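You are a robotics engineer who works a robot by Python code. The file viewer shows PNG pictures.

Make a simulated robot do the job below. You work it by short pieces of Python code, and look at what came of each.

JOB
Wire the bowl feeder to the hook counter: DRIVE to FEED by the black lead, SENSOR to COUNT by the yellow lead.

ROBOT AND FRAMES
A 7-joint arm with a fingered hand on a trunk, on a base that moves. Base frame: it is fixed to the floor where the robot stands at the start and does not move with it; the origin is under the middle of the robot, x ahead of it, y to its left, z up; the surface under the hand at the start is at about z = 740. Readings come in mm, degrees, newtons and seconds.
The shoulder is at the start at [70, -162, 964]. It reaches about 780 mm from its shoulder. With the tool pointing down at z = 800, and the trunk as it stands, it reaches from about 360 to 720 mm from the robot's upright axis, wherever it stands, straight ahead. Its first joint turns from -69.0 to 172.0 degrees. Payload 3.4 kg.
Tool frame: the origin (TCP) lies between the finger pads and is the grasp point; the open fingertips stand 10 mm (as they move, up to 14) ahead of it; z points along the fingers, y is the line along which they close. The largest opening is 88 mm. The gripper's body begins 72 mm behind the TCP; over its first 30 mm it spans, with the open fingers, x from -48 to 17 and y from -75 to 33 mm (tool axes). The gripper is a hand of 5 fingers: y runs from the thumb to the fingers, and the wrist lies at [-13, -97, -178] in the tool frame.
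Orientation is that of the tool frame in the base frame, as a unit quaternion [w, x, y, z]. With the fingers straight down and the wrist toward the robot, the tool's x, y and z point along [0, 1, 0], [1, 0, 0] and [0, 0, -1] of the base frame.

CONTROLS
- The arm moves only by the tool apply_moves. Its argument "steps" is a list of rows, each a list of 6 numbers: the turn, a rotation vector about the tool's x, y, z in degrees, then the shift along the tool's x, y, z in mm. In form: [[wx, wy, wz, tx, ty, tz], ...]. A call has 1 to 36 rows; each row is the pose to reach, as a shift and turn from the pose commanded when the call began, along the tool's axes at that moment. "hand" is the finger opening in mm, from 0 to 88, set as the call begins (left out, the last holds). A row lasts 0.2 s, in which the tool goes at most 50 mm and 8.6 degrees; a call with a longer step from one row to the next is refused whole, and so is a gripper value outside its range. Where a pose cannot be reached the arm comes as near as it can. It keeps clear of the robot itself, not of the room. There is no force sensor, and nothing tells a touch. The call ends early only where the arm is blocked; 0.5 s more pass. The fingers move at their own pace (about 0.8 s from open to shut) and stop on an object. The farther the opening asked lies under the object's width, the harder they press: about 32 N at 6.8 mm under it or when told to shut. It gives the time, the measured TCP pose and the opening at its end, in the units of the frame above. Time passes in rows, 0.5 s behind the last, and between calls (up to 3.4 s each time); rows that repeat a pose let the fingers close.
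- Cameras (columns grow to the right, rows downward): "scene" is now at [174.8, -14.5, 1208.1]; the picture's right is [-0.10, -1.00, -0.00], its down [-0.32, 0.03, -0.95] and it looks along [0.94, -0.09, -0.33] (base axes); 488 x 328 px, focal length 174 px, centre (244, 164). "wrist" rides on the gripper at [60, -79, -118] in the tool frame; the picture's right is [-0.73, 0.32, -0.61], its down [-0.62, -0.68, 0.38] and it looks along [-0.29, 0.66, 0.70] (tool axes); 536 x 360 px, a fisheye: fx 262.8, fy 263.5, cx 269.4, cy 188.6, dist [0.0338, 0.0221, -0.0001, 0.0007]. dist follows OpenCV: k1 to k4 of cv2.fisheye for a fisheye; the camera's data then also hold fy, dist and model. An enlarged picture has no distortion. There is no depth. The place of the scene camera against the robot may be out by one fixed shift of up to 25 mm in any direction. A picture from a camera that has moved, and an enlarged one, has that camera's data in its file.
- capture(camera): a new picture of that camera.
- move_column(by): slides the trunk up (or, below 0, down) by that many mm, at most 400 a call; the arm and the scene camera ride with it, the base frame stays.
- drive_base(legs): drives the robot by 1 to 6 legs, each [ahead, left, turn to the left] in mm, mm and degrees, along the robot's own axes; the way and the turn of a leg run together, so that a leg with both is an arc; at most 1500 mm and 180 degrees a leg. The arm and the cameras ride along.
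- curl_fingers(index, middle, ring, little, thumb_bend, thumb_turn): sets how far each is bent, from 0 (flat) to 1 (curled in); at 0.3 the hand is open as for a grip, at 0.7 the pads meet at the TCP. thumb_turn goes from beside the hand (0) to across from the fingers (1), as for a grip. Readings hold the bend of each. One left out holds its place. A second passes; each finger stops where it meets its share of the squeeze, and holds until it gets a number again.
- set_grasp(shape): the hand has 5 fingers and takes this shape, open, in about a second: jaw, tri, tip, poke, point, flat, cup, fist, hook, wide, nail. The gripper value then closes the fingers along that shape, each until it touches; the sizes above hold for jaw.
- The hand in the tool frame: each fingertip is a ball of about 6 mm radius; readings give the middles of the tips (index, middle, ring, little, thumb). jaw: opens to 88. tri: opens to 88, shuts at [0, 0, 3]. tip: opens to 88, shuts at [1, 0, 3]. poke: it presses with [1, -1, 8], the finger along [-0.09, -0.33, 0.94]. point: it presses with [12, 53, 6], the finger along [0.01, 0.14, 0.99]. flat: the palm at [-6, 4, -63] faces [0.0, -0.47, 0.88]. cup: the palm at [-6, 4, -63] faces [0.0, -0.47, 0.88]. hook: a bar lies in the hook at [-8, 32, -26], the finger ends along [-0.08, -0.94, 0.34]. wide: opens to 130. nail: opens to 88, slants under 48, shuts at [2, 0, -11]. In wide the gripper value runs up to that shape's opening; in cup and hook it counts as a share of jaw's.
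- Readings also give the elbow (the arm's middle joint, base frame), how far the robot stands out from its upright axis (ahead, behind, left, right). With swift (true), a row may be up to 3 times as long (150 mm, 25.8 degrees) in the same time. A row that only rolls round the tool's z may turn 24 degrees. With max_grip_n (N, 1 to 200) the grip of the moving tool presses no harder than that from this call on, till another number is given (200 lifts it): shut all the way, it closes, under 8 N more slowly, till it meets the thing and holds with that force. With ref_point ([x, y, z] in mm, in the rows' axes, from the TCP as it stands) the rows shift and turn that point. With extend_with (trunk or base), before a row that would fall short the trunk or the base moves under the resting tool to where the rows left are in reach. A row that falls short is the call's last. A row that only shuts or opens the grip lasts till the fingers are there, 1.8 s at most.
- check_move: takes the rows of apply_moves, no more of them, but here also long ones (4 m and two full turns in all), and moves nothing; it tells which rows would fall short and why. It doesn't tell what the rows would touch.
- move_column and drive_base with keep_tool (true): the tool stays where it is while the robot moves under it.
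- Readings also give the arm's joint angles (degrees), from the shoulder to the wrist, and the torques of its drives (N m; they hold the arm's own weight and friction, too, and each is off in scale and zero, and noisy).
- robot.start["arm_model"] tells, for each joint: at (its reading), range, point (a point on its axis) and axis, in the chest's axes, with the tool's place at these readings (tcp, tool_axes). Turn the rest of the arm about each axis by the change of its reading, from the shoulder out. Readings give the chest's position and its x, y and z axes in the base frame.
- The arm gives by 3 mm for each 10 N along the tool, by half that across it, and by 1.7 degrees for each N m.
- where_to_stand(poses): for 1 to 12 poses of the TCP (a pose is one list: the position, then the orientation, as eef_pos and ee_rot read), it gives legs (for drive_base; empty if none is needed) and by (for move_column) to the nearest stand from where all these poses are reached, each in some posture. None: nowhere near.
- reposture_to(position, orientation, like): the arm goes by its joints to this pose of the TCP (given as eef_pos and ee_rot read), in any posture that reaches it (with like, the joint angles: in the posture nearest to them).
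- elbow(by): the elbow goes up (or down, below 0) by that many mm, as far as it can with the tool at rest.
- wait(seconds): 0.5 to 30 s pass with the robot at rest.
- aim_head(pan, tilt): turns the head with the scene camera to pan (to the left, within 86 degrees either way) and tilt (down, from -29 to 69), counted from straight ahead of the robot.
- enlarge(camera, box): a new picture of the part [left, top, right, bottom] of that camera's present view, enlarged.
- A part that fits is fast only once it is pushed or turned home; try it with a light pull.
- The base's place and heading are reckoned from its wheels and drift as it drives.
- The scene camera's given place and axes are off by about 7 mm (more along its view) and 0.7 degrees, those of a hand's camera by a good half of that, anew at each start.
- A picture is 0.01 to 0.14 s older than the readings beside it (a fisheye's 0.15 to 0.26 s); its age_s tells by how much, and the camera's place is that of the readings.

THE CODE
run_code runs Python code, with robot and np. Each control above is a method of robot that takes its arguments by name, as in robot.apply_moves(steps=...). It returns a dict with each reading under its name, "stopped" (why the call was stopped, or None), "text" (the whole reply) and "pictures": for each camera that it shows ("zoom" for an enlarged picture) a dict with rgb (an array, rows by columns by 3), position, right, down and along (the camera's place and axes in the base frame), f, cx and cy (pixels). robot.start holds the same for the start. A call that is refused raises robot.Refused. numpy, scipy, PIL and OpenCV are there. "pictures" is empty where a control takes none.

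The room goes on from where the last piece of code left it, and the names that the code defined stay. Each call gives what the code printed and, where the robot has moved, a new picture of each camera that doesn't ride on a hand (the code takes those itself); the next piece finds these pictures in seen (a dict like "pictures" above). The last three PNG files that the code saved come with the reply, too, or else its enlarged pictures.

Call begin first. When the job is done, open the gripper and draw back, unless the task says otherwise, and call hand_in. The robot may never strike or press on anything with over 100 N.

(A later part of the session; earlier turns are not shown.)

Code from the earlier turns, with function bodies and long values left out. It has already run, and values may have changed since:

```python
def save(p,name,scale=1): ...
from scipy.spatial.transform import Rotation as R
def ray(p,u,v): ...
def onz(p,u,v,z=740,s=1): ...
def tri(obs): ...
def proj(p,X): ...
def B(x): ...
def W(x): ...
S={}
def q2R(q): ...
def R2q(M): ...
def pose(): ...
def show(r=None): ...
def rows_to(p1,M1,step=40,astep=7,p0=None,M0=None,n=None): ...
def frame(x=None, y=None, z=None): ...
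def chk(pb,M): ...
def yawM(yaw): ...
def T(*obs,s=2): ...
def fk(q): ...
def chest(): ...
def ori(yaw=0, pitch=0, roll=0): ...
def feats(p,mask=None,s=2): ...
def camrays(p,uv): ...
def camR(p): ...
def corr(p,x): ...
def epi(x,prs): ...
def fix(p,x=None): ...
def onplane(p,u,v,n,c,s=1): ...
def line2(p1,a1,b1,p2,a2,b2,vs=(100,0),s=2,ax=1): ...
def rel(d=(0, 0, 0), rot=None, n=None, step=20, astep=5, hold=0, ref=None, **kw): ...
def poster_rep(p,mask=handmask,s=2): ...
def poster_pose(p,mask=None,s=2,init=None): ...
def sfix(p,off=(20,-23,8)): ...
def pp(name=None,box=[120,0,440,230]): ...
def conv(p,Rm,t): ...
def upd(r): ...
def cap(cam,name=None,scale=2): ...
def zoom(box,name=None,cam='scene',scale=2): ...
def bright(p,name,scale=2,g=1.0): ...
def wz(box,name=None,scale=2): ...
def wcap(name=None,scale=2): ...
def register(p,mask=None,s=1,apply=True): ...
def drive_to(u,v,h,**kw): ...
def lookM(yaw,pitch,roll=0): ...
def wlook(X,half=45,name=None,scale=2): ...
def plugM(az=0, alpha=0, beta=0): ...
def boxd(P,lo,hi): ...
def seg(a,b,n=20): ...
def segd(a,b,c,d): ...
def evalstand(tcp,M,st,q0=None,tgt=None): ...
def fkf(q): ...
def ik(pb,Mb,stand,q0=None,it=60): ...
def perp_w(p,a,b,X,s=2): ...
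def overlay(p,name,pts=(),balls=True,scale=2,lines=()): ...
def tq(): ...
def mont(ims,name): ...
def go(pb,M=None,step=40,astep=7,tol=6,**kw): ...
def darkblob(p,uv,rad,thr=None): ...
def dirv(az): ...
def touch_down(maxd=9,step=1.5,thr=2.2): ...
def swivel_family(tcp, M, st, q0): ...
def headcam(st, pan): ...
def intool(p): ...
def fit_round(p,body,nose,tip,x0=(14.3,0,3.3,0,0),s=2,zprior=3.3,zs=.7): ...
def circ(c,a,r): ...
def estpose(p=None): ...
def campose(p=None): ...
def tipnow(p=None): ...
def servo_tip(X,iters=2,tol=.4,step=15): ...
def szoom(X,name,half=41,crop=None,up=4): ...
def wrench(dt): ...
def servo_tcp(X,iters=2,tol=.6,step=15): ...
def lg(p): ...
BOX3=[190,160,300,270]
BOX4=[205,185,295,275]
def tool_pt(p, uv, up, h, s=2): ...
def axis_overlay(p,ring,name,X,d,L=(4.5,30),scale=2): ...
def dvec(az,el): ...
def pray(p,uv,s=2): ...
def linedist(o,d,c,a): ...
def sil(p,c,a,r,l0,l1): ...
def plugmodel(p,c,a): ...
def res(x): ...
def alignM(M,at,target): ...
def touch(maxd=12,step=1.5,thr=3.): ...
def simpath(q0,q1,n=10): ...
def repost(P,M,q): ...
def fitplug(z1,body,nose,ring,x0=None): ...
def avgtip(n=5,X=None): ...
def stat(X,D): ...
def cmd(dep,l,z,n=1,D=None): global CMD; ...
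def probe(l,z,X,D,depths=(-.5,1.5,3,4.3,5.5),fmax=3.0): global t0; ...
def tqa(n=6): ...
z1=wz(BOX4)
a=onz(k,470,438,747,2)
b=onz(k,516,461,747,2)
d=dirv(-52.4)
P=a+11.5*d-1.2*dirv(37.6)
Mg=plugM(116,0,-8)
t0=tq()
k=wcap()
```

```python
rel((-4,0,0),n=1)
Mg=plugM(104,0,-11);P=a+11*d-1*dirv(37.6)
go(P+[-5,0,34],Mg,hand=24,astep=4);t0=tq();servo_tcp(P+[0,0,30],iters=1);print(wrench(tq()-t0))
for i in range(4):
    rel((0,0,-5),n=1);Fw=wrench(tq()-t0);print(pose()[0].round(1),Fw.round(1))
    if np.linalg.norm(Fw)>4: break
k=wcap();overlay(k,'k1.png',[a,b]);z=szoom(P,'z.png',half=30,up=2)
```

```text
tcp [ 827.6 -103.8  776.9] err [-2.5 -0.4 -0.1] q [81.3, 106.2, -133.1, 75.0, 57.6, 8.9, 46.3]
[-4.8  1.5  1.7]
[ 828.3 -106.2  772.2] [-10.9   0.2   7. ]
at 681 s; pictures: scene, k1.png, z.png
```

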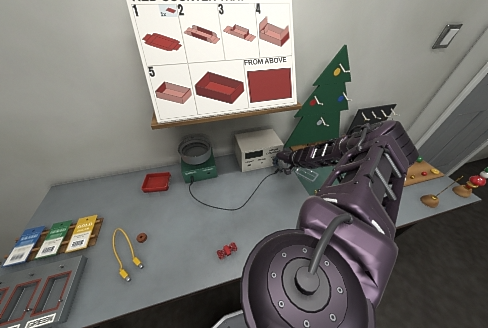

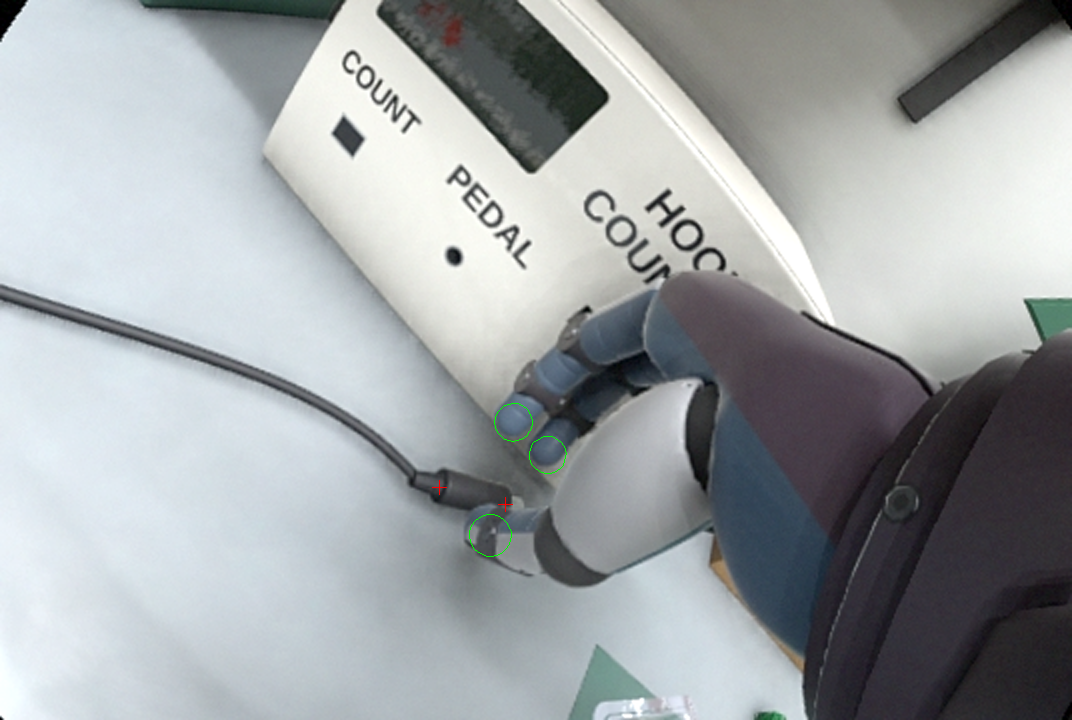

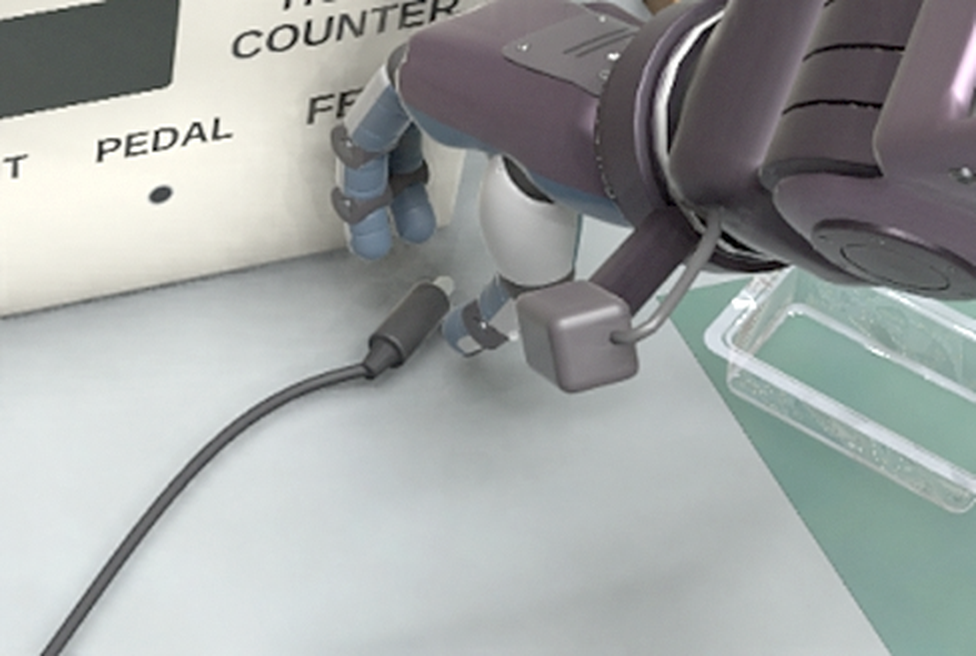

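```python
rel((-12,0,0),n=2);rel((-25,0,35))
upd(robot.set_grasp(shape='tip'))
go((790,-100,815),plugM(32,22,3),hand=0,max_grip_n=4)
c=(a+b)/2;n_=dirv(37.6);P=c+17*n_+1*d;P[2]=775
go(P-[8,0,-6],plugM(32,22,3));t0=tq();servo_tcp(P,iters=1);print(wrench(tq()-t0))
for i in range(3):
    rel((0,0,-7.5),n=1);Fw=wrench(tq()-t0);print(pose()[0].round(1),Fw.round(1))
    if np.linalg.norm(Fw)>4: break
k=wcap();overlay(k,'k1.png',[a,b]);show();print(S['fingertips'])
```

```text
tcp [847.4 -95.2 772.5] err [ 0.8  0.3 -2.5] q [139.7, 124.7, -141.4, 83.6, 30.1, -57.4, 98.0]
[-0.5 -0.1  0.3]
[846.  -95.  766.2] [-2.5  0.2  2.1]
[845.7 -95.1 758.3] [-1.3  0.2  0.8]
[846.8 -95.  751.8] [-1.8  0.2  1.1]
t 693.9 tcp(bench) [846.7 -95.2 751.9] x [0.79 0.48 0.38] y [ 0.53 -0.84 -0.06] z [ 0.29  0.24 -0.92] w 0.0 stopped None
  joints [142.6, 125.4, -145.7, 80.4, 28.4, -54.4, 98.8] elbow [ 481.7 -111.5  985.8] robot [190.3 188.6] 45.79 chest z 1131.0999999999997
[[1.1, 5.8, 3.8], [-7.1, -2.5, -45.5], [-20.5, -5.3, -52.2], [-31.0, -5.8, -57.1], [-0.2, -3.3, 3.1]]
at 694 s; pictures: scene, k1.png
```

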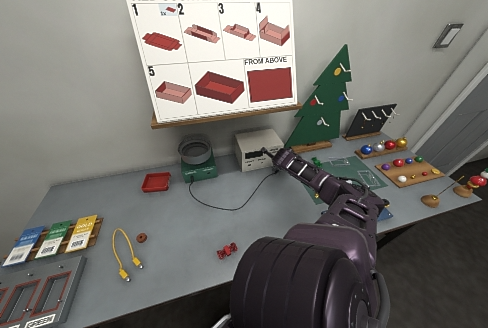

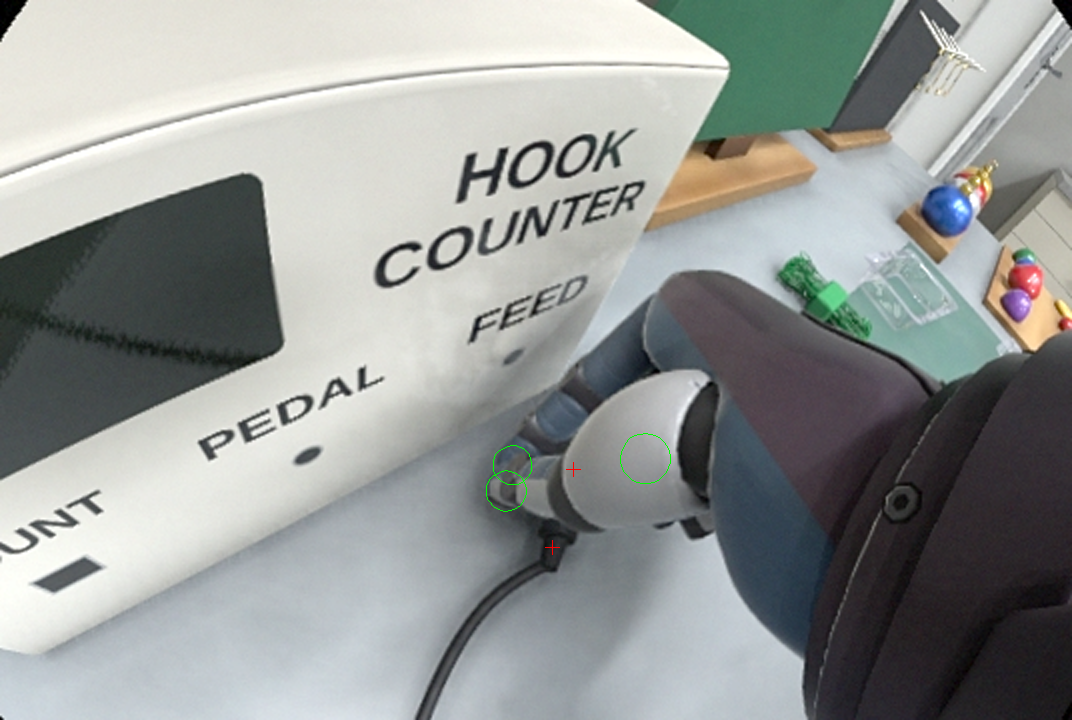

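```python
rel(-46*dirv(28)+[0,0,.5],step=4)
rel((5,3,45),step=12);k=wcap('k1.png');show()
stn=(190.3,188.6,45.8,S['chest position'][2])
Pq=np.array([740,-100,850.]);Mq=plugM(100,0,0)
q1,e,_,m=ik(Pq,Mq,stn,[48,109,-107,95,13,-6,102.]);print(q1.round(0),e,m)
rel((-30,0,40));simpath(np.array(S['joint angles']),q1,6)
```

```text
t 698.3 tcp(bench) [ 811.  -113.6  796.8] x [0.79 0.48 0.38] y [ 0.53 -0.84 -0.06] z [ 0.29  0.24 -0.92] w 0.0 stopped None
  joints [128.5, 129.2, -130.6, 93.3, 31.9, -59.8, 97.2] elbow [ 443.9 -142.9 1006.5] robot [190.3 188.6] 45.79 chest z 1131.0999999999997
[  44.  122. -101.  102.   14.   -1.  100.] 4.1771211433283125e-13 24.678413384473544
0.0 [ 781. -113.  838.] wrist [697. -97. 960.] elbow [ 416. -157. 1018.] cam [751. -48. 979.]
0.2 [ 787. -139.  857.] wrist [ 694. -117.  971.] elbow [ 411. -171. 1060.] cam [739. -59. 985.]
0.3 [ 792. -150.  874.] wrist [ 692. -129.  982.] elbow [ 414. -178. 1103.] cam [727. -63. 989.]
0.5 [ 794. -146.  882.] wrist [ 692. -133.  990.] elbow [ 423. -177. 1143.] cam [714. -61. 989.]
0.7 [ 788. -133.  880.] wrist [ 691. -132.  993.] elbow [ 438. -169. 1179.] cam [697. -58. 985.]
0.8 [ 771. -116.  868.] wrist [ 687. -129.  990.] elbow [ 458. -157. 1208.] cam [677. -55. 979.]
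1.0 [ 740. -100.  849.] wrist [ 680. -124.  982.] elbow [ 481. -140. 1229.] cam [653. -55. 972.]
at 699 s; pictures: scene, k1.png
```

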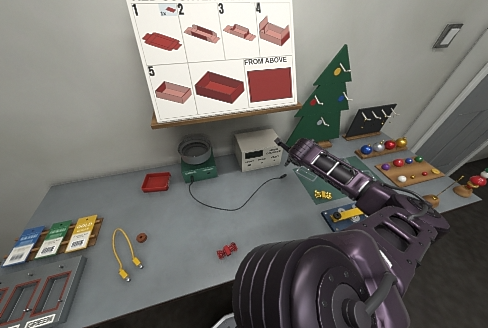

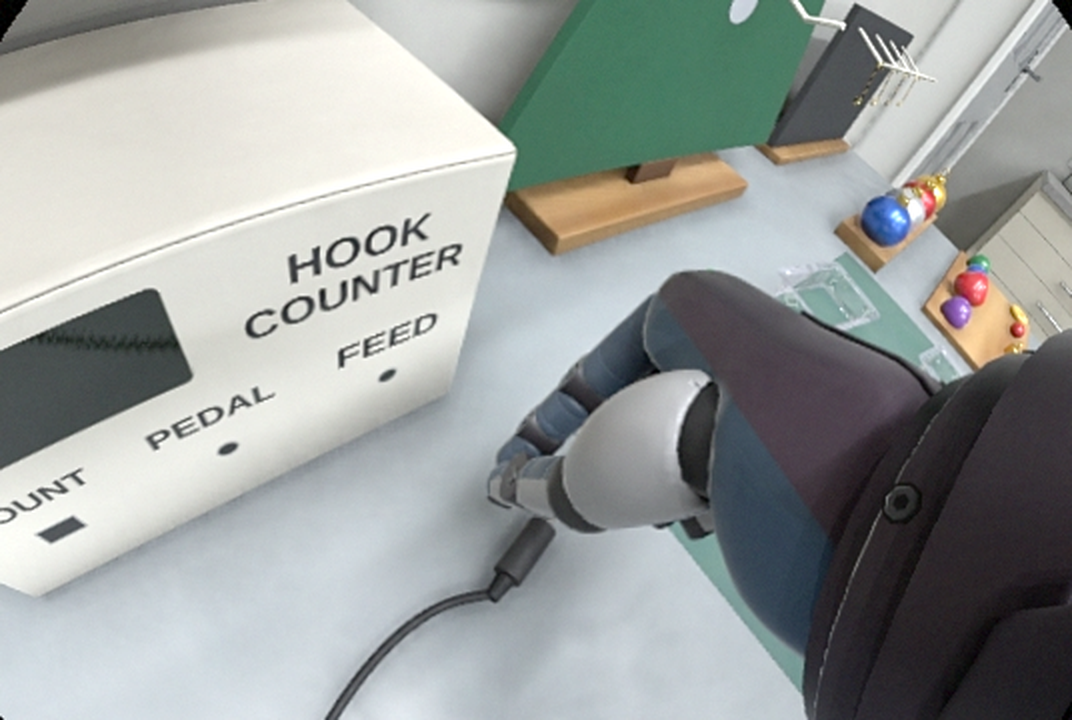

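```python
a=onz(k,510,572,747,2);b=onz(k,545,528,747,2);print(a,b,np.degrees(np.arctan2(*(b-a)[[1,0]])))
repost(Pq,Mq,q1);show()
qf=np.array([40,76,-90,62,77,-70,160.])
for stn in [(190,189,45.8,1130),(190,189,45.8,1200),(190,189,45.8,1270),(190,260,45.8,1200),(190,189,65,1200),(190,260,65,1200),(190,330,45,1200),(190,260,30,1200)]:
    out=[]
    for P,az,al,be in [((748,10,751),-30,25,0),((760,70,751),-20,25,0),((785,-125,751),-58,25,0),((850,-102,781),1,25,0),((850,-102,781),1,25,30)]:
        qq,e,pts,m=ik(np.array(P,float),plugM(az,al,be),stn,qf);out.append((round(float(e),1),round(float(m),1)))
    print(stn,out,qq.round(0))
```

```text
[ 793.6 -111.5  747. ] [ 800.3 -133.9  747. ] -73.16912241200828
t 702.0 tcp(bench) [739.6 -99.6 850.4] x [-0.17  0.98  0.  ] y [0.98 0.17 0.01] z [ 0.01  0.   -1.  ] w 0.0 stopped None
  joints [44.8, 122.8, -101.7, 103.3, 17.8, -2.1, 95.0] elbow [ 475.4 -139.4 1226.4] robot [190.4 188.7] 45.79 chest z 1131.7999999999997
(190, 189, 45.8, 1130) [(183.0, 0.0), (191.9, 0.0), (64.1, 0.0), (0.0, 9.7), (0.0, 42.3)] [ 38.  98. -91.  72.  96. -27. 130.]
(190, 189, 45.8, 1200) [(156.2, 0.0), (161.9, 0.0), (11.0, 0.0), (0.0, 5.9), (0.0, 48.3)] [ 28.  86. -91.  59. 106. -19. 124.]
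(190, 189, 45.8, 1270) [(85.4, 0.0), (83.3, 0.0), (33.3, 0.0), (0.0, 10.4), (0.0, 34.8)] [ 14.  70. -74.  37. 119. -21. 104.]
(190, 260, 45.8, 1200) [(87.4, 0.0), (99.6, 0.0), (15.0, 0.0), (0.0, 10.8), (0.0, 22.4)] [ -0.  80. -63.  38. 142. -26.  82.]
(190, 189, 65, 1200) [(183.3, 0.0), (170.8, 0.0), (0.6, 9.7), (79.9, 0.0), (0.0, 15.4)] [ 127.  131. -132.   49.   70.  -46.  102.]
(190, 260, 65, 1200) [(165.6, 0.0), (176.4, 0.0), (27.3, 0.0), (1.2, 0.0), (12.5, 16.4)] [ 136.  125. -131.   19.   85.  -45.   71.]
(190, 330, 45, 1200) [(46.4, 0.0), (32.3, 0.0), (41.3, 0.0), (0.0, 29.9), (35.3, 18.1)] [-11.  70. -23.  20. 120. -40.  71.]
(190, 260, 30, 1200) [(106.3, 0.0), (106.9, 0.0), (20.2, 0.0), (0.0, 22.9), (0.0, 38.4)] [ 41.  70. -80.  40.  99. -35. 103.]
at 702 s; pictures: scene
```

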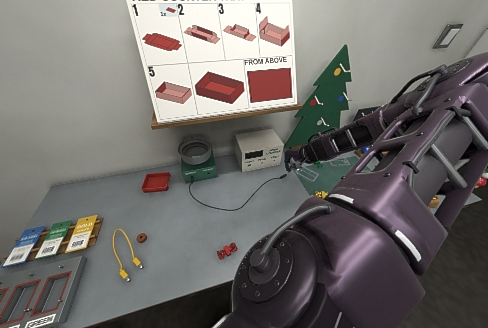

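```python
SEEDS=[np.array(x,float) for x in ([40,76,-90,62,77,-70,160],[127,131,-132,60,50,-50,102],[100,100,-130,80,60,-60,130],[-40,110,-24,67,132,-60,140],[0,80,-50,70,100,-50,140],[80,90,-120,60,80,-60,140])]
def ikm(P,M,stn):
    rs=[ik(np.array(P,float),M,stn,q,it=50) for q in SEEDS];rs.sort(key=lambda r:(r[1]>.5)*(1000+r[1])-r[3]);return rs[0]
for stn in [(190,189,45.8,1060),(190,189,45.8,1130),(190,189,45.8,1200),(190,260,45.8,1130),(190,189,65,1130),(190,330,45,1130)]:
    print(stn)
    for P,az,al,be in [((748,10,751),-30,25,0),((795,-120,751),-62,25,0),((770,-70,751),-42,25,0),((850,-102,781),1,25,30)]:
        qq,e,pts,m=ikm(P,plugM(az,al,be),stn);print('   ',az,round(float(e),1),round(float(m),1),qq.round(0),'elbow',pts[3].round(0))
```

```text
(190, 189, 45.8, 1060)
    -30 86.2 0.0 [-66. 147. -36. 105. 143. -21. 172.] elbow [ 649.  171. 1141.]
    -62 38.5 0.0 [-66. 122. -17.  59. 135. -66. 172.] elbow [ 651.   50. 1099.]
    -42 17.3 0.0 [-66. 142. -36.  88. 141. -35. 172.] elbow [ 654.  146. 1135.]
    1 0.0 40.5 [ 46. 106. -86.  79.  92. -39. 128.] elbow [ 542. -115. 1104.]
(190, 189, 45.8, 1130)
    -30 116.3 0.0 [-66. 147. -32.  96. 147. -17. 172.] elbow [ 649.  173. 1211.]
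    -62 42.4 0.0 [  73.   69. -138.   44.  107.  -77.  172.] elbow [ 636.   15. 1073.]
    -42 113.3 0.0 [  63.   82. -109.   79.   71.  -81.  172.] elbow [ 610.  -42. 1091.]
    1 0.0 46.3 [ -5. 100. -59.  72. 109. -20. 126.] elbow [ 586.  -76. 1157.]
(190, 189, 45.8, 1200)
    -30 149.5 0.0 [ 32.  70. -78.  83.  55. -81. 172.] elbow [ 607.  -15. 1094.]
    -62 10.1 2.4 [  42.   50. -126.    4.  125.  -78.  163.] elbow [ 604.   66. 1028.]
    -42 85.5 0.0 [ 18.  69. -57.  65.  58. -81. 172.] elbow [ 594.  -28. 1082.]
    1 0.0 48.3 [ 29.  86. -91.  59. 106. -19. 124.] elbow [ 589.  -70. 1159.]
(190, 260, 45.8, 1130)
    -30 118.0 0.0 [ -4.  86. -39.  94.  56. -81. 172.] elbow [ 586.   -2. 1087.]
    -62 0.0 5.2 [  52.   67. -123.   22.  112.  -76.  162.] elbow [ 622.   79. 1031.]
    -42 59.2 0.0 [ -1.  85. -44.  73.  67. -79. 172.] elbow [ 587.   -1. 1085.]
    1 0.0 30.8 [  44.   95. -106.   55.  133.  -25.   93.] elbow [ 571.  -23. 1127.]
(190, 189, 65, 1130)
    -30 141.4 0.0 [-66. 136. -41.  99. 147. -10. 172.] elbow [ 655.  270. 1197.]
    -62 0.0 3.5 [  33.   83. -122.   39.  131.  -66.  169.] elbow [ 648.   74. 1071.]
    -42 70.6 0.0 [-66. 111. -35.  79. 129. -32. 172.] elbow [ 672.  149. 1149.]
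    1 0.0 19.0 [ 102.  128. -126.   63.   82.  -44.  112.] elbow [ 528.  -74. 1079.]
(190, 330, 45, 1130)
    -30 85.1 0.0 [  79.   92. -130.   88.   60.  -73.  172.] elbow [ 577.   53. 1111.]
    -62 24.5 0.0 [ 34.  64. -95.   2. 102. -75. 147.] elbow [602. 142. 995.]
    -42 11.9 0.0 [ -1.  86. -52.  63.  73. -68. 172.] elbow [ 581.   61. 1089.]
    1 0.5 10.7 [ -4.  77. -41.  13. 138. -47.  64.] elbow [ 574.   67. 1042.]
at 702 s; pictures: none, as the robot has not moved
```

```python
upd(robot.set_grasp(shape='tri'))
c=(a+b)/2
go(c+[-8,0,50],plugM(108,0,0),hand=23,max_grip_n=7)
servo_tcp(c+[0,0,25]);k=wcap();overlay(k,'k1.png',[a,b]);show()
```

```text
tcp [ 797.5 -122.7  771.8] err [ 0.6  0.  -0.2] q [58.9, 104.4, -119.5, 73.4, 20.8, 14.2, 86.6]
t 705.5 tcp(bench) [ 797.3 -124.1  772.9] x [-0.31  0.95  0.  ] y [ 0.95  0.31 -0.01] z [-0.01 -0.   -1.  ] w 23.7 stopped None
  joints [58.7, 104.3, -119.4, 73.3, 20.8, 14.3, 86.8] elbow [ 534.4 -123.8 1144.3] robot [190.4 188.7] 45.79 chest z 1131.8999999999999
at 705 s; pictures: scene, k1.png
```

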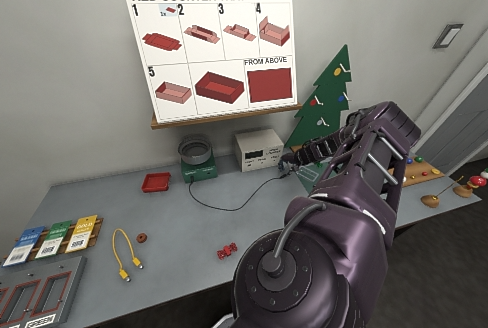

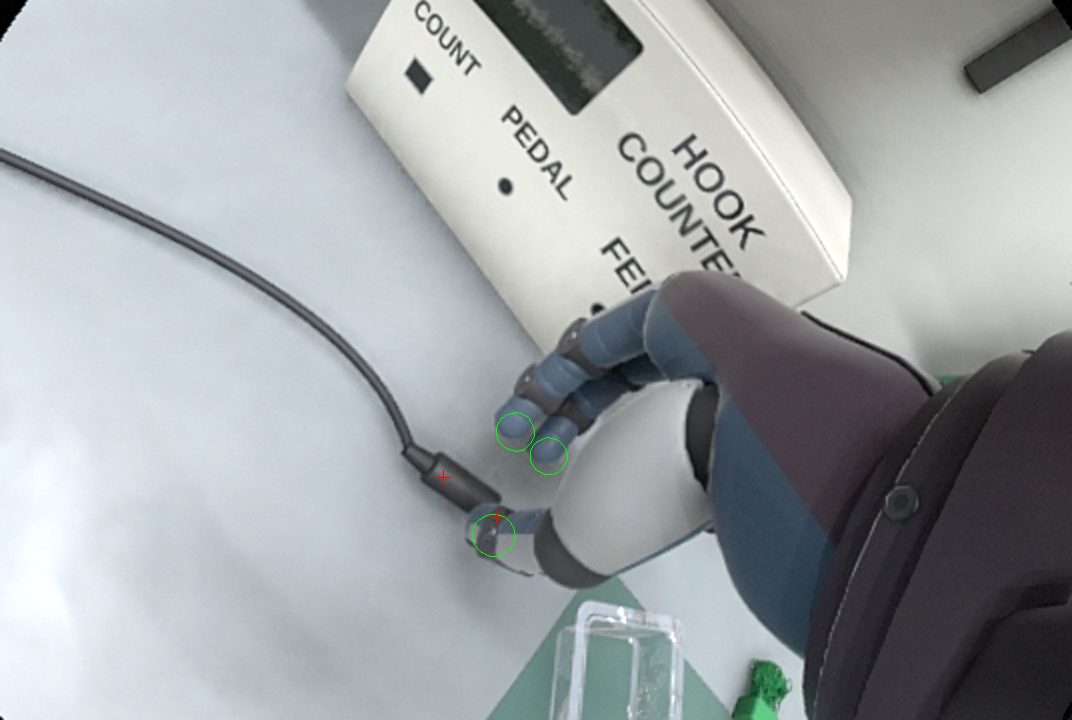

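```python
a=onz(k,431,467,747,2);P=a+13.5*dirv(-71);P[2]=757;print(P)
servo_tcp(P,step=6);print(touch(step=1.4,thr=4))
rel((0,0,0),n=1,hold=5,hand=0,max_grip_n=7);print(S['fingertips'])
rel((0,0,10),step=3);print(S['fingertips'])
go((760,-70,763),plugM(125,0,1),step=10,astep=4);print(S['joint angles'])
go((715,10,763),plugM(150,0,1),step=12,astep=4);print(S['joint angles'])
go((752,25,760),plugM(160,0,1),step=10,astep=4);show();print(S['fingertips'])
rel((0,0,-9),step=3)
rel((0,0,0),n=1,hold=3,hand=22)
rel((-5,0,55),step=10)
k=wcap('k1.png');show()
```

```text
[ 796.5 -119.4  757. ]
tcp [ 796.4 -119.8  757.9] err [-0.1 -0.4  0.9] q [65.5, 102.7, -126.7, 71.9, 24.9, 13.7, 82.3]
  z 755.6 F [-0.7  0.2  1.1]
  z 755.3 F [0.1 0.  1.6]
  z 752.8 F [0.  0.2 0.9]
  z 751.0 F [-2.4 -0.5  3.8]
  z 751.0 F [-2.  -0.2  4.5]
True
[[6.6, 8.4, 4.4], [-7.1, 9.2, 2.5], [-21.4, -5.9, -53.1], [-31.0, -6.0, -58.2], [-0.1, -10.2, 2.9]]
[[6.6, 8.4, 4.4], [-7.1, 9.2, 2.5], [-20.7, -4.0, -54.4], [-30.2, -3.6, -58.7], [-0.1, -10.2, 2.9]]
[60.4, 107.0, -118.5, 84.0, 13.2, 15.6, 78.4]
[52.3, 106.3, -109.2, 96.5, 1.7, 17.2, 71.5]
t 717.9 tcp(bench) [750.7  23.4 760.2] x [-0.94  0.35  0.01] y [ 0.35  0.94 -0.02] z [-0.02 -0.02 -1.  ] w 7.2 stopped None
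  joints [46.2, 99.2, -99.8, 84.0, -7.4, 29.1, 76.0] elbow [ 564.6 -101.8 1137.8] robot [190.3 188.6] 45.79 chest z 1127.8999999999999
[[6.6, 8.4, 4.4], [-7.1, 9.2, 2.5], [-20.7, -4.0, -54.4], [-30.2, -3.6, -58.7], [-0.1, -10.2, 2.9]]
t 722.6 tcp(bench) [746.8  26.4 805.3] x [-0.94  0.35 -0.  ] y [ 0.35  0.94 -0.02] z [-0.01 -0.02 -1.  ] w 21.3 stopped None
  joints [48.4, 105.4, -96.0, 90.5, -18.9, 29.7, 87.3] elbow [ 542.4 -118.1 1167.6] robot [190.3 188.6] 45.79 chest z 1135.3999999999999
at 723 s; pictures: scene, k1.png
```

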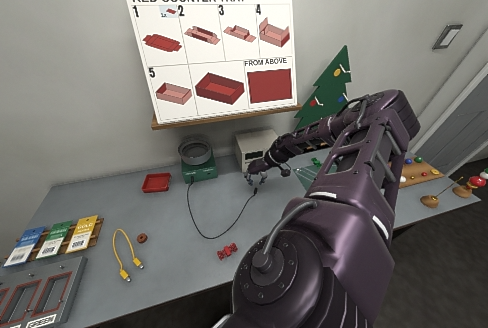

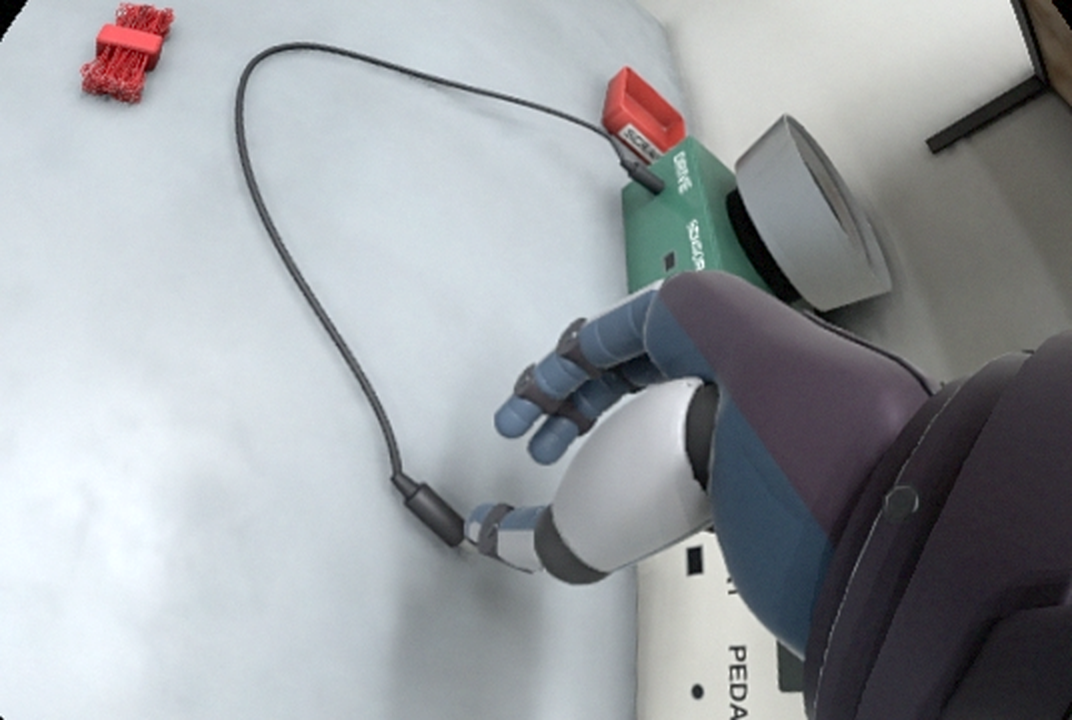

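```python
a=onz(k,415,495,747,2);b=onz(k,458,537,747,2);azp=np.degrees(np.arctan2(*(b-a)[[1,0]]));print(a,b,azp)
go((735,15,820),plugM(70,0,2))
upd(robot.move_column(by=120,keep_tool=True))
go((735,15,820),plugM(10,0,2))
upd(robot.set_grasp(shape='nail'))
d=dirv(azp);P=b-11*d
Mg=plugM(azp+2,0,2)
go(P+[0,0,45],Mg,hand=23);show();print(S['fingertips'])
servo_tcp(P+[0,0,16]);k=wcap();overlay(k,'k1.png',[a,b]);z1=wz(BOX3,'z.png')
```

```text
[737.8  29.1 747. ] [758.5  17.2 747. ] -29.818919605255896
t 732.7 tcp(bench) [749.3  22.2 791.8] x [ 0.89 -0.46  0.  ] y [-0.46 -0.89 -0.03] z [ 0.02  0.03 -1.  ] w 24.3 stopped None
  joints [40.8, 68.6, -82.8, 66.2, 78.2, -81.0, 165.3] elbow [ 616.8   -0.2 1153.1] robot [190.3 188.6] 45.79 chest z 1254.0999999999997
[[2.4, 17.3, -11.2], [-6.9, -3.1, -39.4], [-20.9, -5.5, -47.0], [-29.8, -6.9, -51.8], [2.1, -19.1, -12.4]]
tcp [749.7  22.4 762.6] err [ 0.7 -0.2 -0.4] q [41.4, 63.9, -87.9, 59.0, 80.6, -76.5, 163.6]
at 735 s; pictures: scene, k1.png, z.png
```

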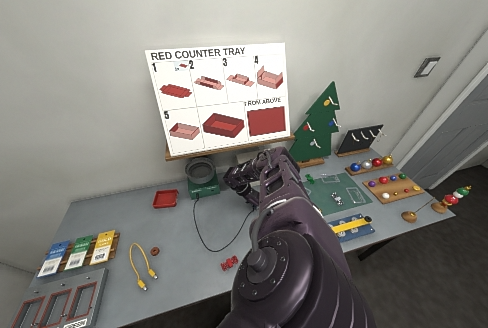

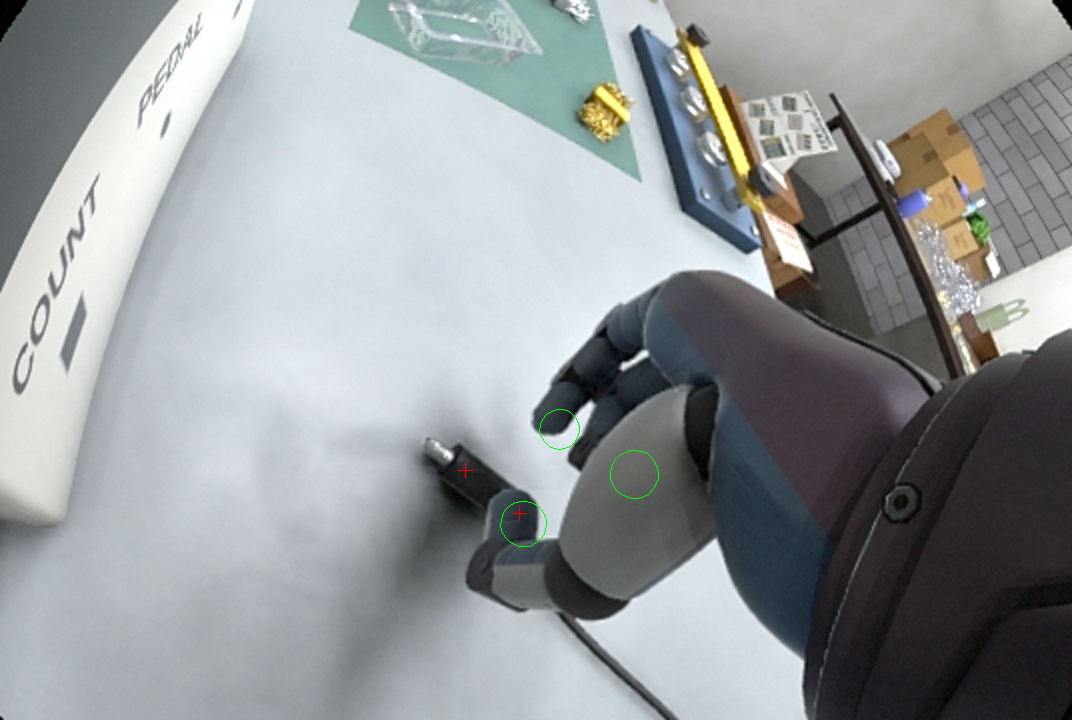

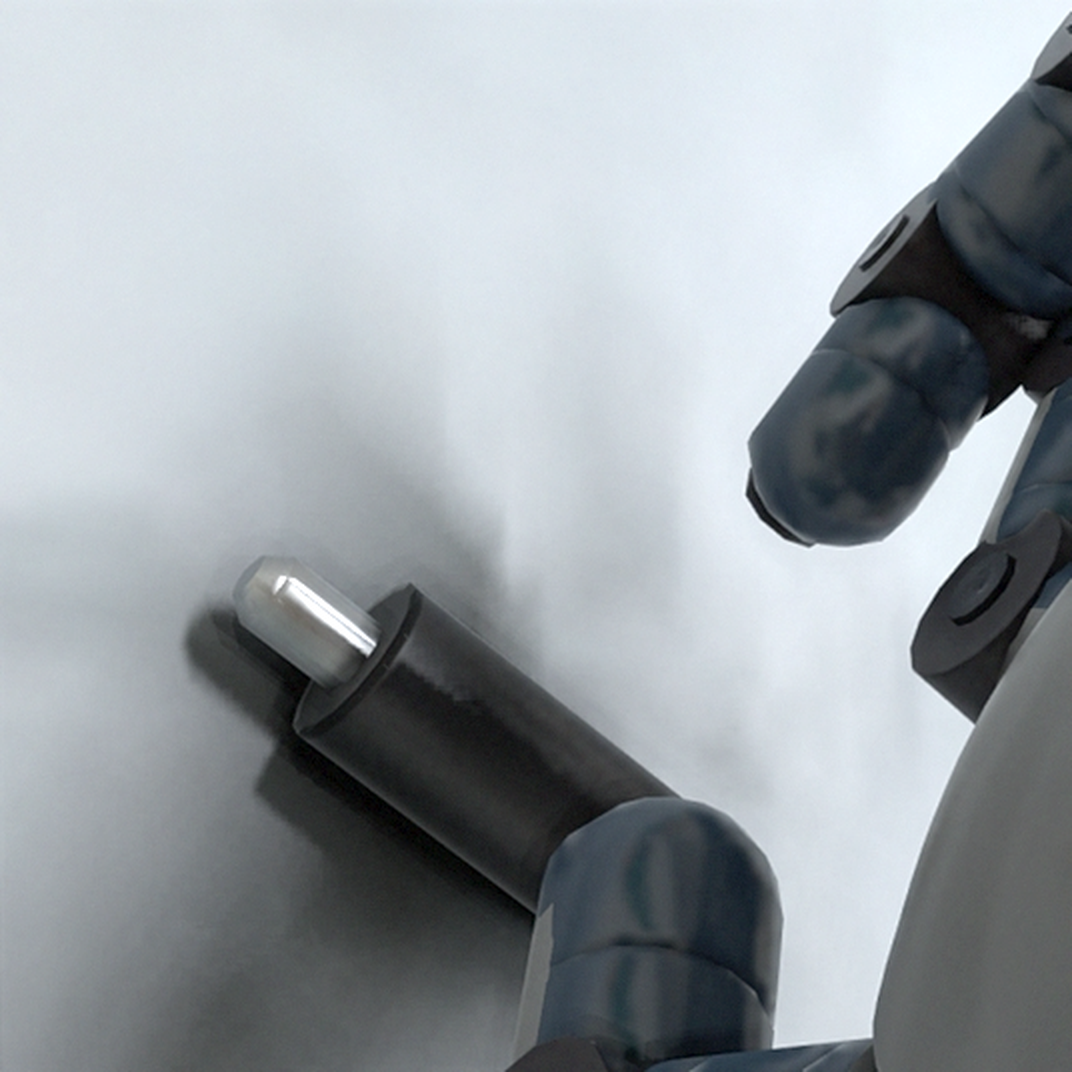

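```python
b=onz(z1,357,660,747,2);a2=(onz(z1,672,792,747,2)+onz(z1,535,910,747,2))/2;print(b,np.degrees(np.arctan2(*(b-a2)[[1,0]])))
azp=np.degrees(np.arctan2(*(b-a2)[[1,0]]));d=dirv(azp)
rel((0,0,20))
upd(robot.set_grasp(shape='tip'))
rel((0,0,0),n=1,hold=3,hand=21);print(S['fingertips'])
P=b-12*d;P[2]=759
go(P+[0,0,12],plugM(azp+2,0,0));servo_tcp(P,step=6);print(touch(step=1.5,thr=7,maxd=15))
print(S['fingertips'])
k=wcap();z0=wz(BOX4)
rel((0,0,0),n=1,hold=5,hand=0,max_grip_n=7);show();print(S['fingertips'])
rel((0,0,10),step=2.5);print(S['fingertips'],S['gripper_width'])
k=wcap();z1=wz(BOX4,'z.png');bright(z0,'z0.png',1)
```

```text
[763.9  14.9 747. ] -27.946924724829945
[[0.1, 16.0, 2.7], [-7.3, -2.1, -40.6], [-21.1, -6.7, -45.9], [-31.1, -7.2, -52.2], [0.0, -16.7, 2.3]]
tcp [753.8  20.8 759.1] err [0.6 0.2 0.1] q [47.8, 62.1, -98.8, 56.2, 84.6, -75.4, 161.8]
  z 758.2 F [ 0.4 -0.4  1.2]
  z 757.4 F [-0.  -0.1  1. ]
  z 756.0 F [ 0.2 -0.3  1.2]
  z 753.9 F [ 0.2 -0.5 -0.6]
  z 753.2 F [ 0.2 -0.2  1.4]
  z 751.4 F [-0.3  0.1  0.3]
  z 750.6 F [ 0.2 -0.3  0.6]
  z 750.4 F [ 0.4 -0.3  4.1]
  z 750.3 F [ 0.2 -0.6  6.9]
  z 750.4 F [ 1.1 -0.8 10.1]
True
[[0.4, 14.8, 2.8], [-7.3, -2.1, -40.6], [-21.1, -6.7, -45.9], [-31.1, -7.2, -52.2], [-0.7, -17.0, 1.7]]
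t 749.3 tcp(bench) [748.9  18.5 750.1] x [ 0.9  -0.44  0.  ] y [-0.44 -0.9   0.01] z [-0.   -0.01 -1.  ] w 5.6 stopped None
  joints [46.2, 60.2, -98.6, 53.2, 84.7, -74.4, 160.9] elbow [ 621.7   36.8 1123.9] robot [190.4 188.6] 45.79 chest z 1249.8999999999999
[[-0.2, 10.7, 4.4], [-7.3, -3.1, -45.3], [-20.6, -5.6, -50.3], [-29.6, -6.7, -56.8], [0.0, -9.0, 3.1]]
[[-0.2, 9.9, 4.2], [-6.6, -1.5, -50.2], [-21.0, -5.3, -55.6], [-31.1, -4.8, -59.7], [0.7, -9.4, 1.2]] 5.7
at 751 s; pictures: scene, z.png, z0.png
```

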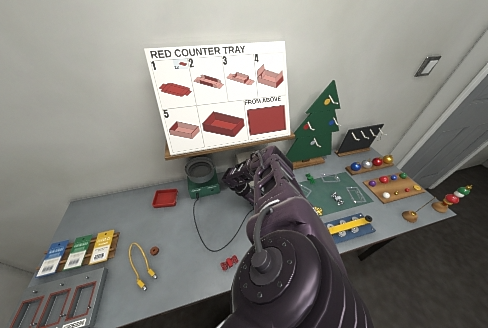

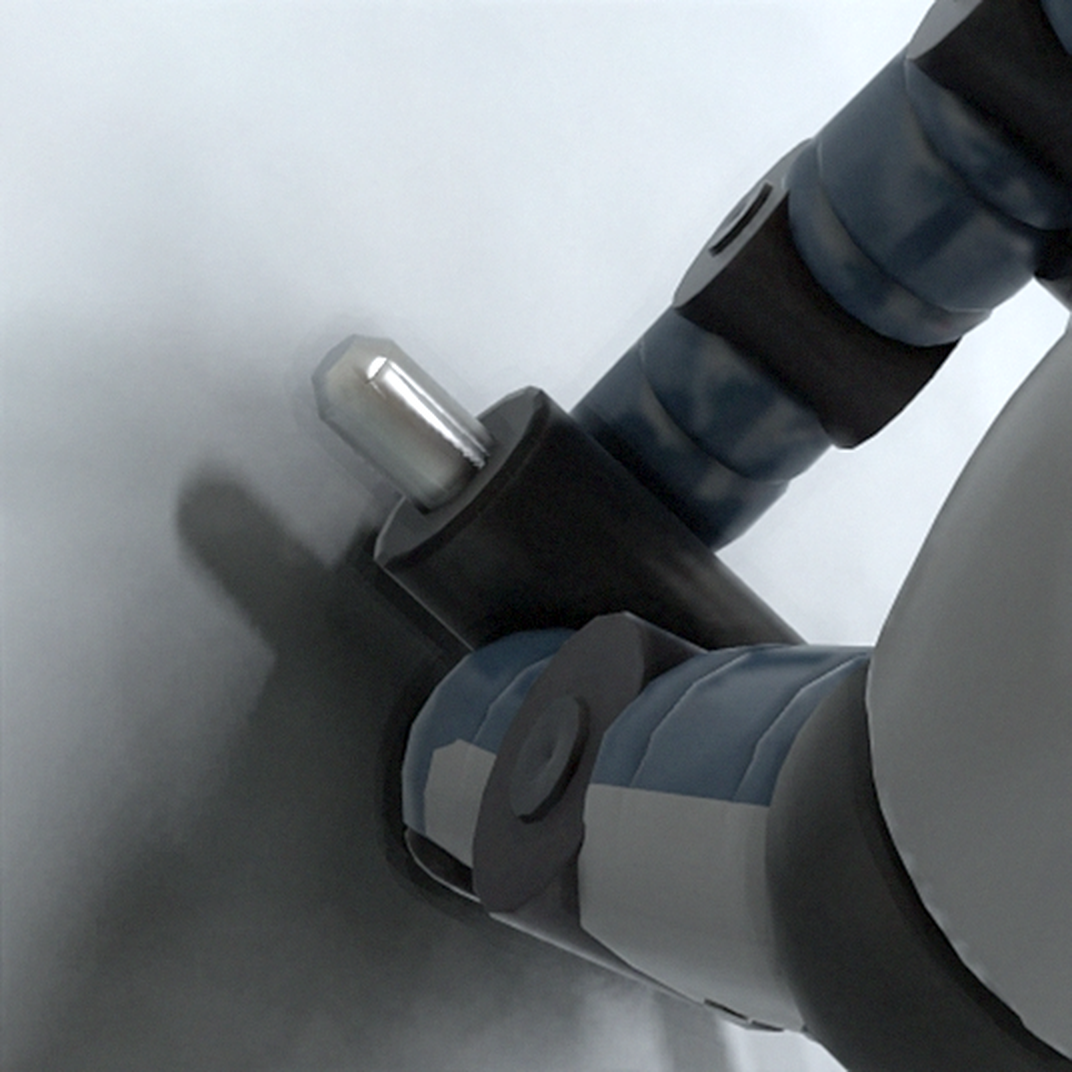

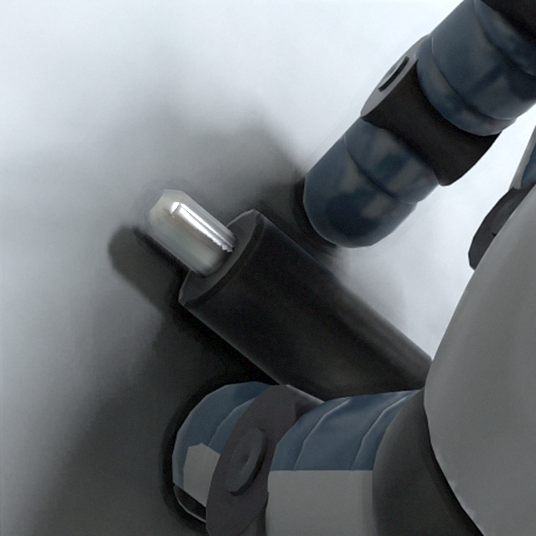

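```python
CF,AT_=fitplug(z1,[(379,563),(470,650),(543,392),(716,556),(802,642)],[(323,420),(415,502),(392,342),(488,430)],[(384,525),(478,418),(515,394),(420,542),(460,508),(500,460),(532,412)])
go((770,-30,760),plugM(-12,0,0),step=8,astep=4);print(S['fingertips'][0],S['fingertips'][4],S['gripper_width'])
go((795,-95,760),plugM(10,0,0),step=8,astep=4);show()
k=wcap();z1=wz(BOX4);t,M=campose(k);overlay(z1,'z.png',balls=False,lines=plugmodel(z1,t+M@CF,M@AT_))
```

```text
fit [765.6, 13.5, 756.0, -16.8, 19.9] res 1.71 tool [15.3, 0.5, -0.5] [0.929, -0.147, -0.34]
[-0.2, 9.9, 4.2] [0.7, -9.4, 1.2] 5.7
t 755.7 tcp(bench) [796.9 -95.3 761.5] x [ 0.99  0.17 -0.01] y [ 0.17 -0.99 -0.  ] z [-0.01  0.   -1.  ] w 4.8 stopped None
  joints [41.1, 70.7, -104.3, 54.3, 71.0, -49.9, 134.0] elbow [ 611.6  -12.7 1153.1] robot [190.3 188.6] 45.79 chest z 1252.3999999999999
at 756 s; pictures: scene, z.png
```

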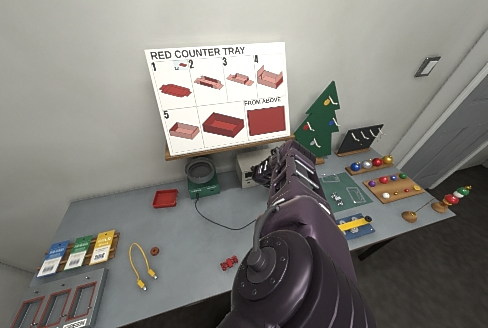

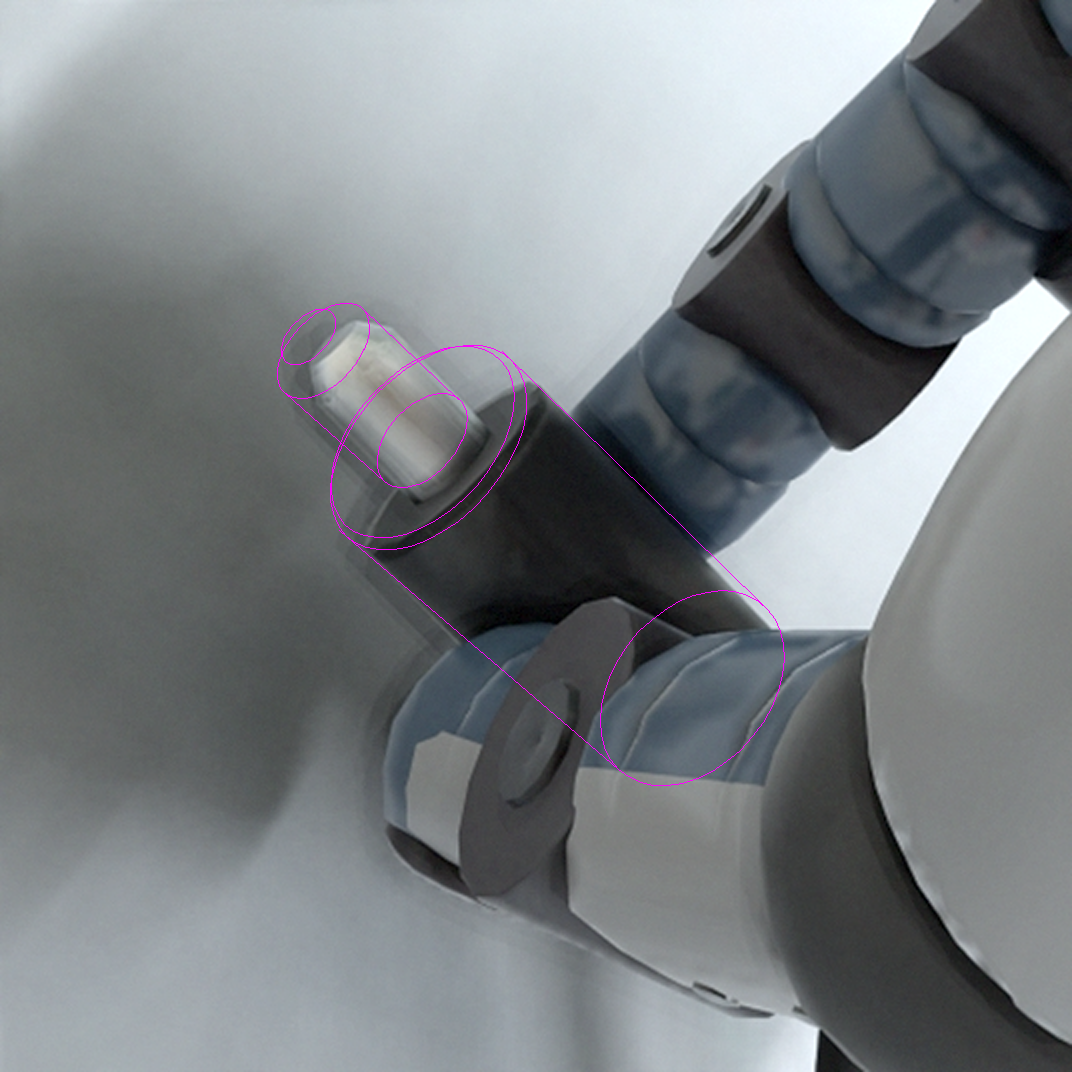

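```python
rel((0,0,-7),step=3);print(touch(step=1.2,thr=3,maxd=8))
for i in range(4):
    p,M=pose();rv=R.from_matrix(plugM(10,7*(i+1),0)@plugM(10,7*i,0).T).as_rotvec(degrees=True)
    rel((0,0,0),rot=rv,ref=p+M@[0,0,3],astep=2.5);print(pose()[0].round(1),S['fingertips'][0],S['fingertips'][4],S['gripper_width'],S['joint angles'])
k=wcap('k1.png');z1=wz(BOX4,'z.png')
```

```text
z 754.8 F [-1.3  1.2  2.8]
  z 752.0 F [-0.9  1.4  3.2]
True
[797.3 -95.3 752.6] [-0.2, 9.9, 4.2] [-0.2, -10.3, 2.8] 4.8 [38.7, 71.8, -105.0, 59.2, 61.2, -45.0, 149.1]
[795.9 -93.3 752.4] [-0.2, 9.9, 4.2] [-0.2, -10.3, 2.8] 4.8 [36.6, 73.3, -105.1, 64.5, 49.2, -43.6, 165.1]
[795.5 -93.7 752.2] [-0.2, 9.9, 4.2] [-0.5, -9.3, 2.7] 4.8 [12.4, 73.9, -74.4, 68.0, 33.6, -47.2, 173.0]
[794.5 -95.1 751.9] [-0.2, 9.9, 4.2] [-0.5, -9.3, 2.7] 4.8 [-15.9, 67.5, -34.0, 70.2, 16.6, -51.6, 172.9]
at 765 s; pictures: scene, k1.png, z.png
```

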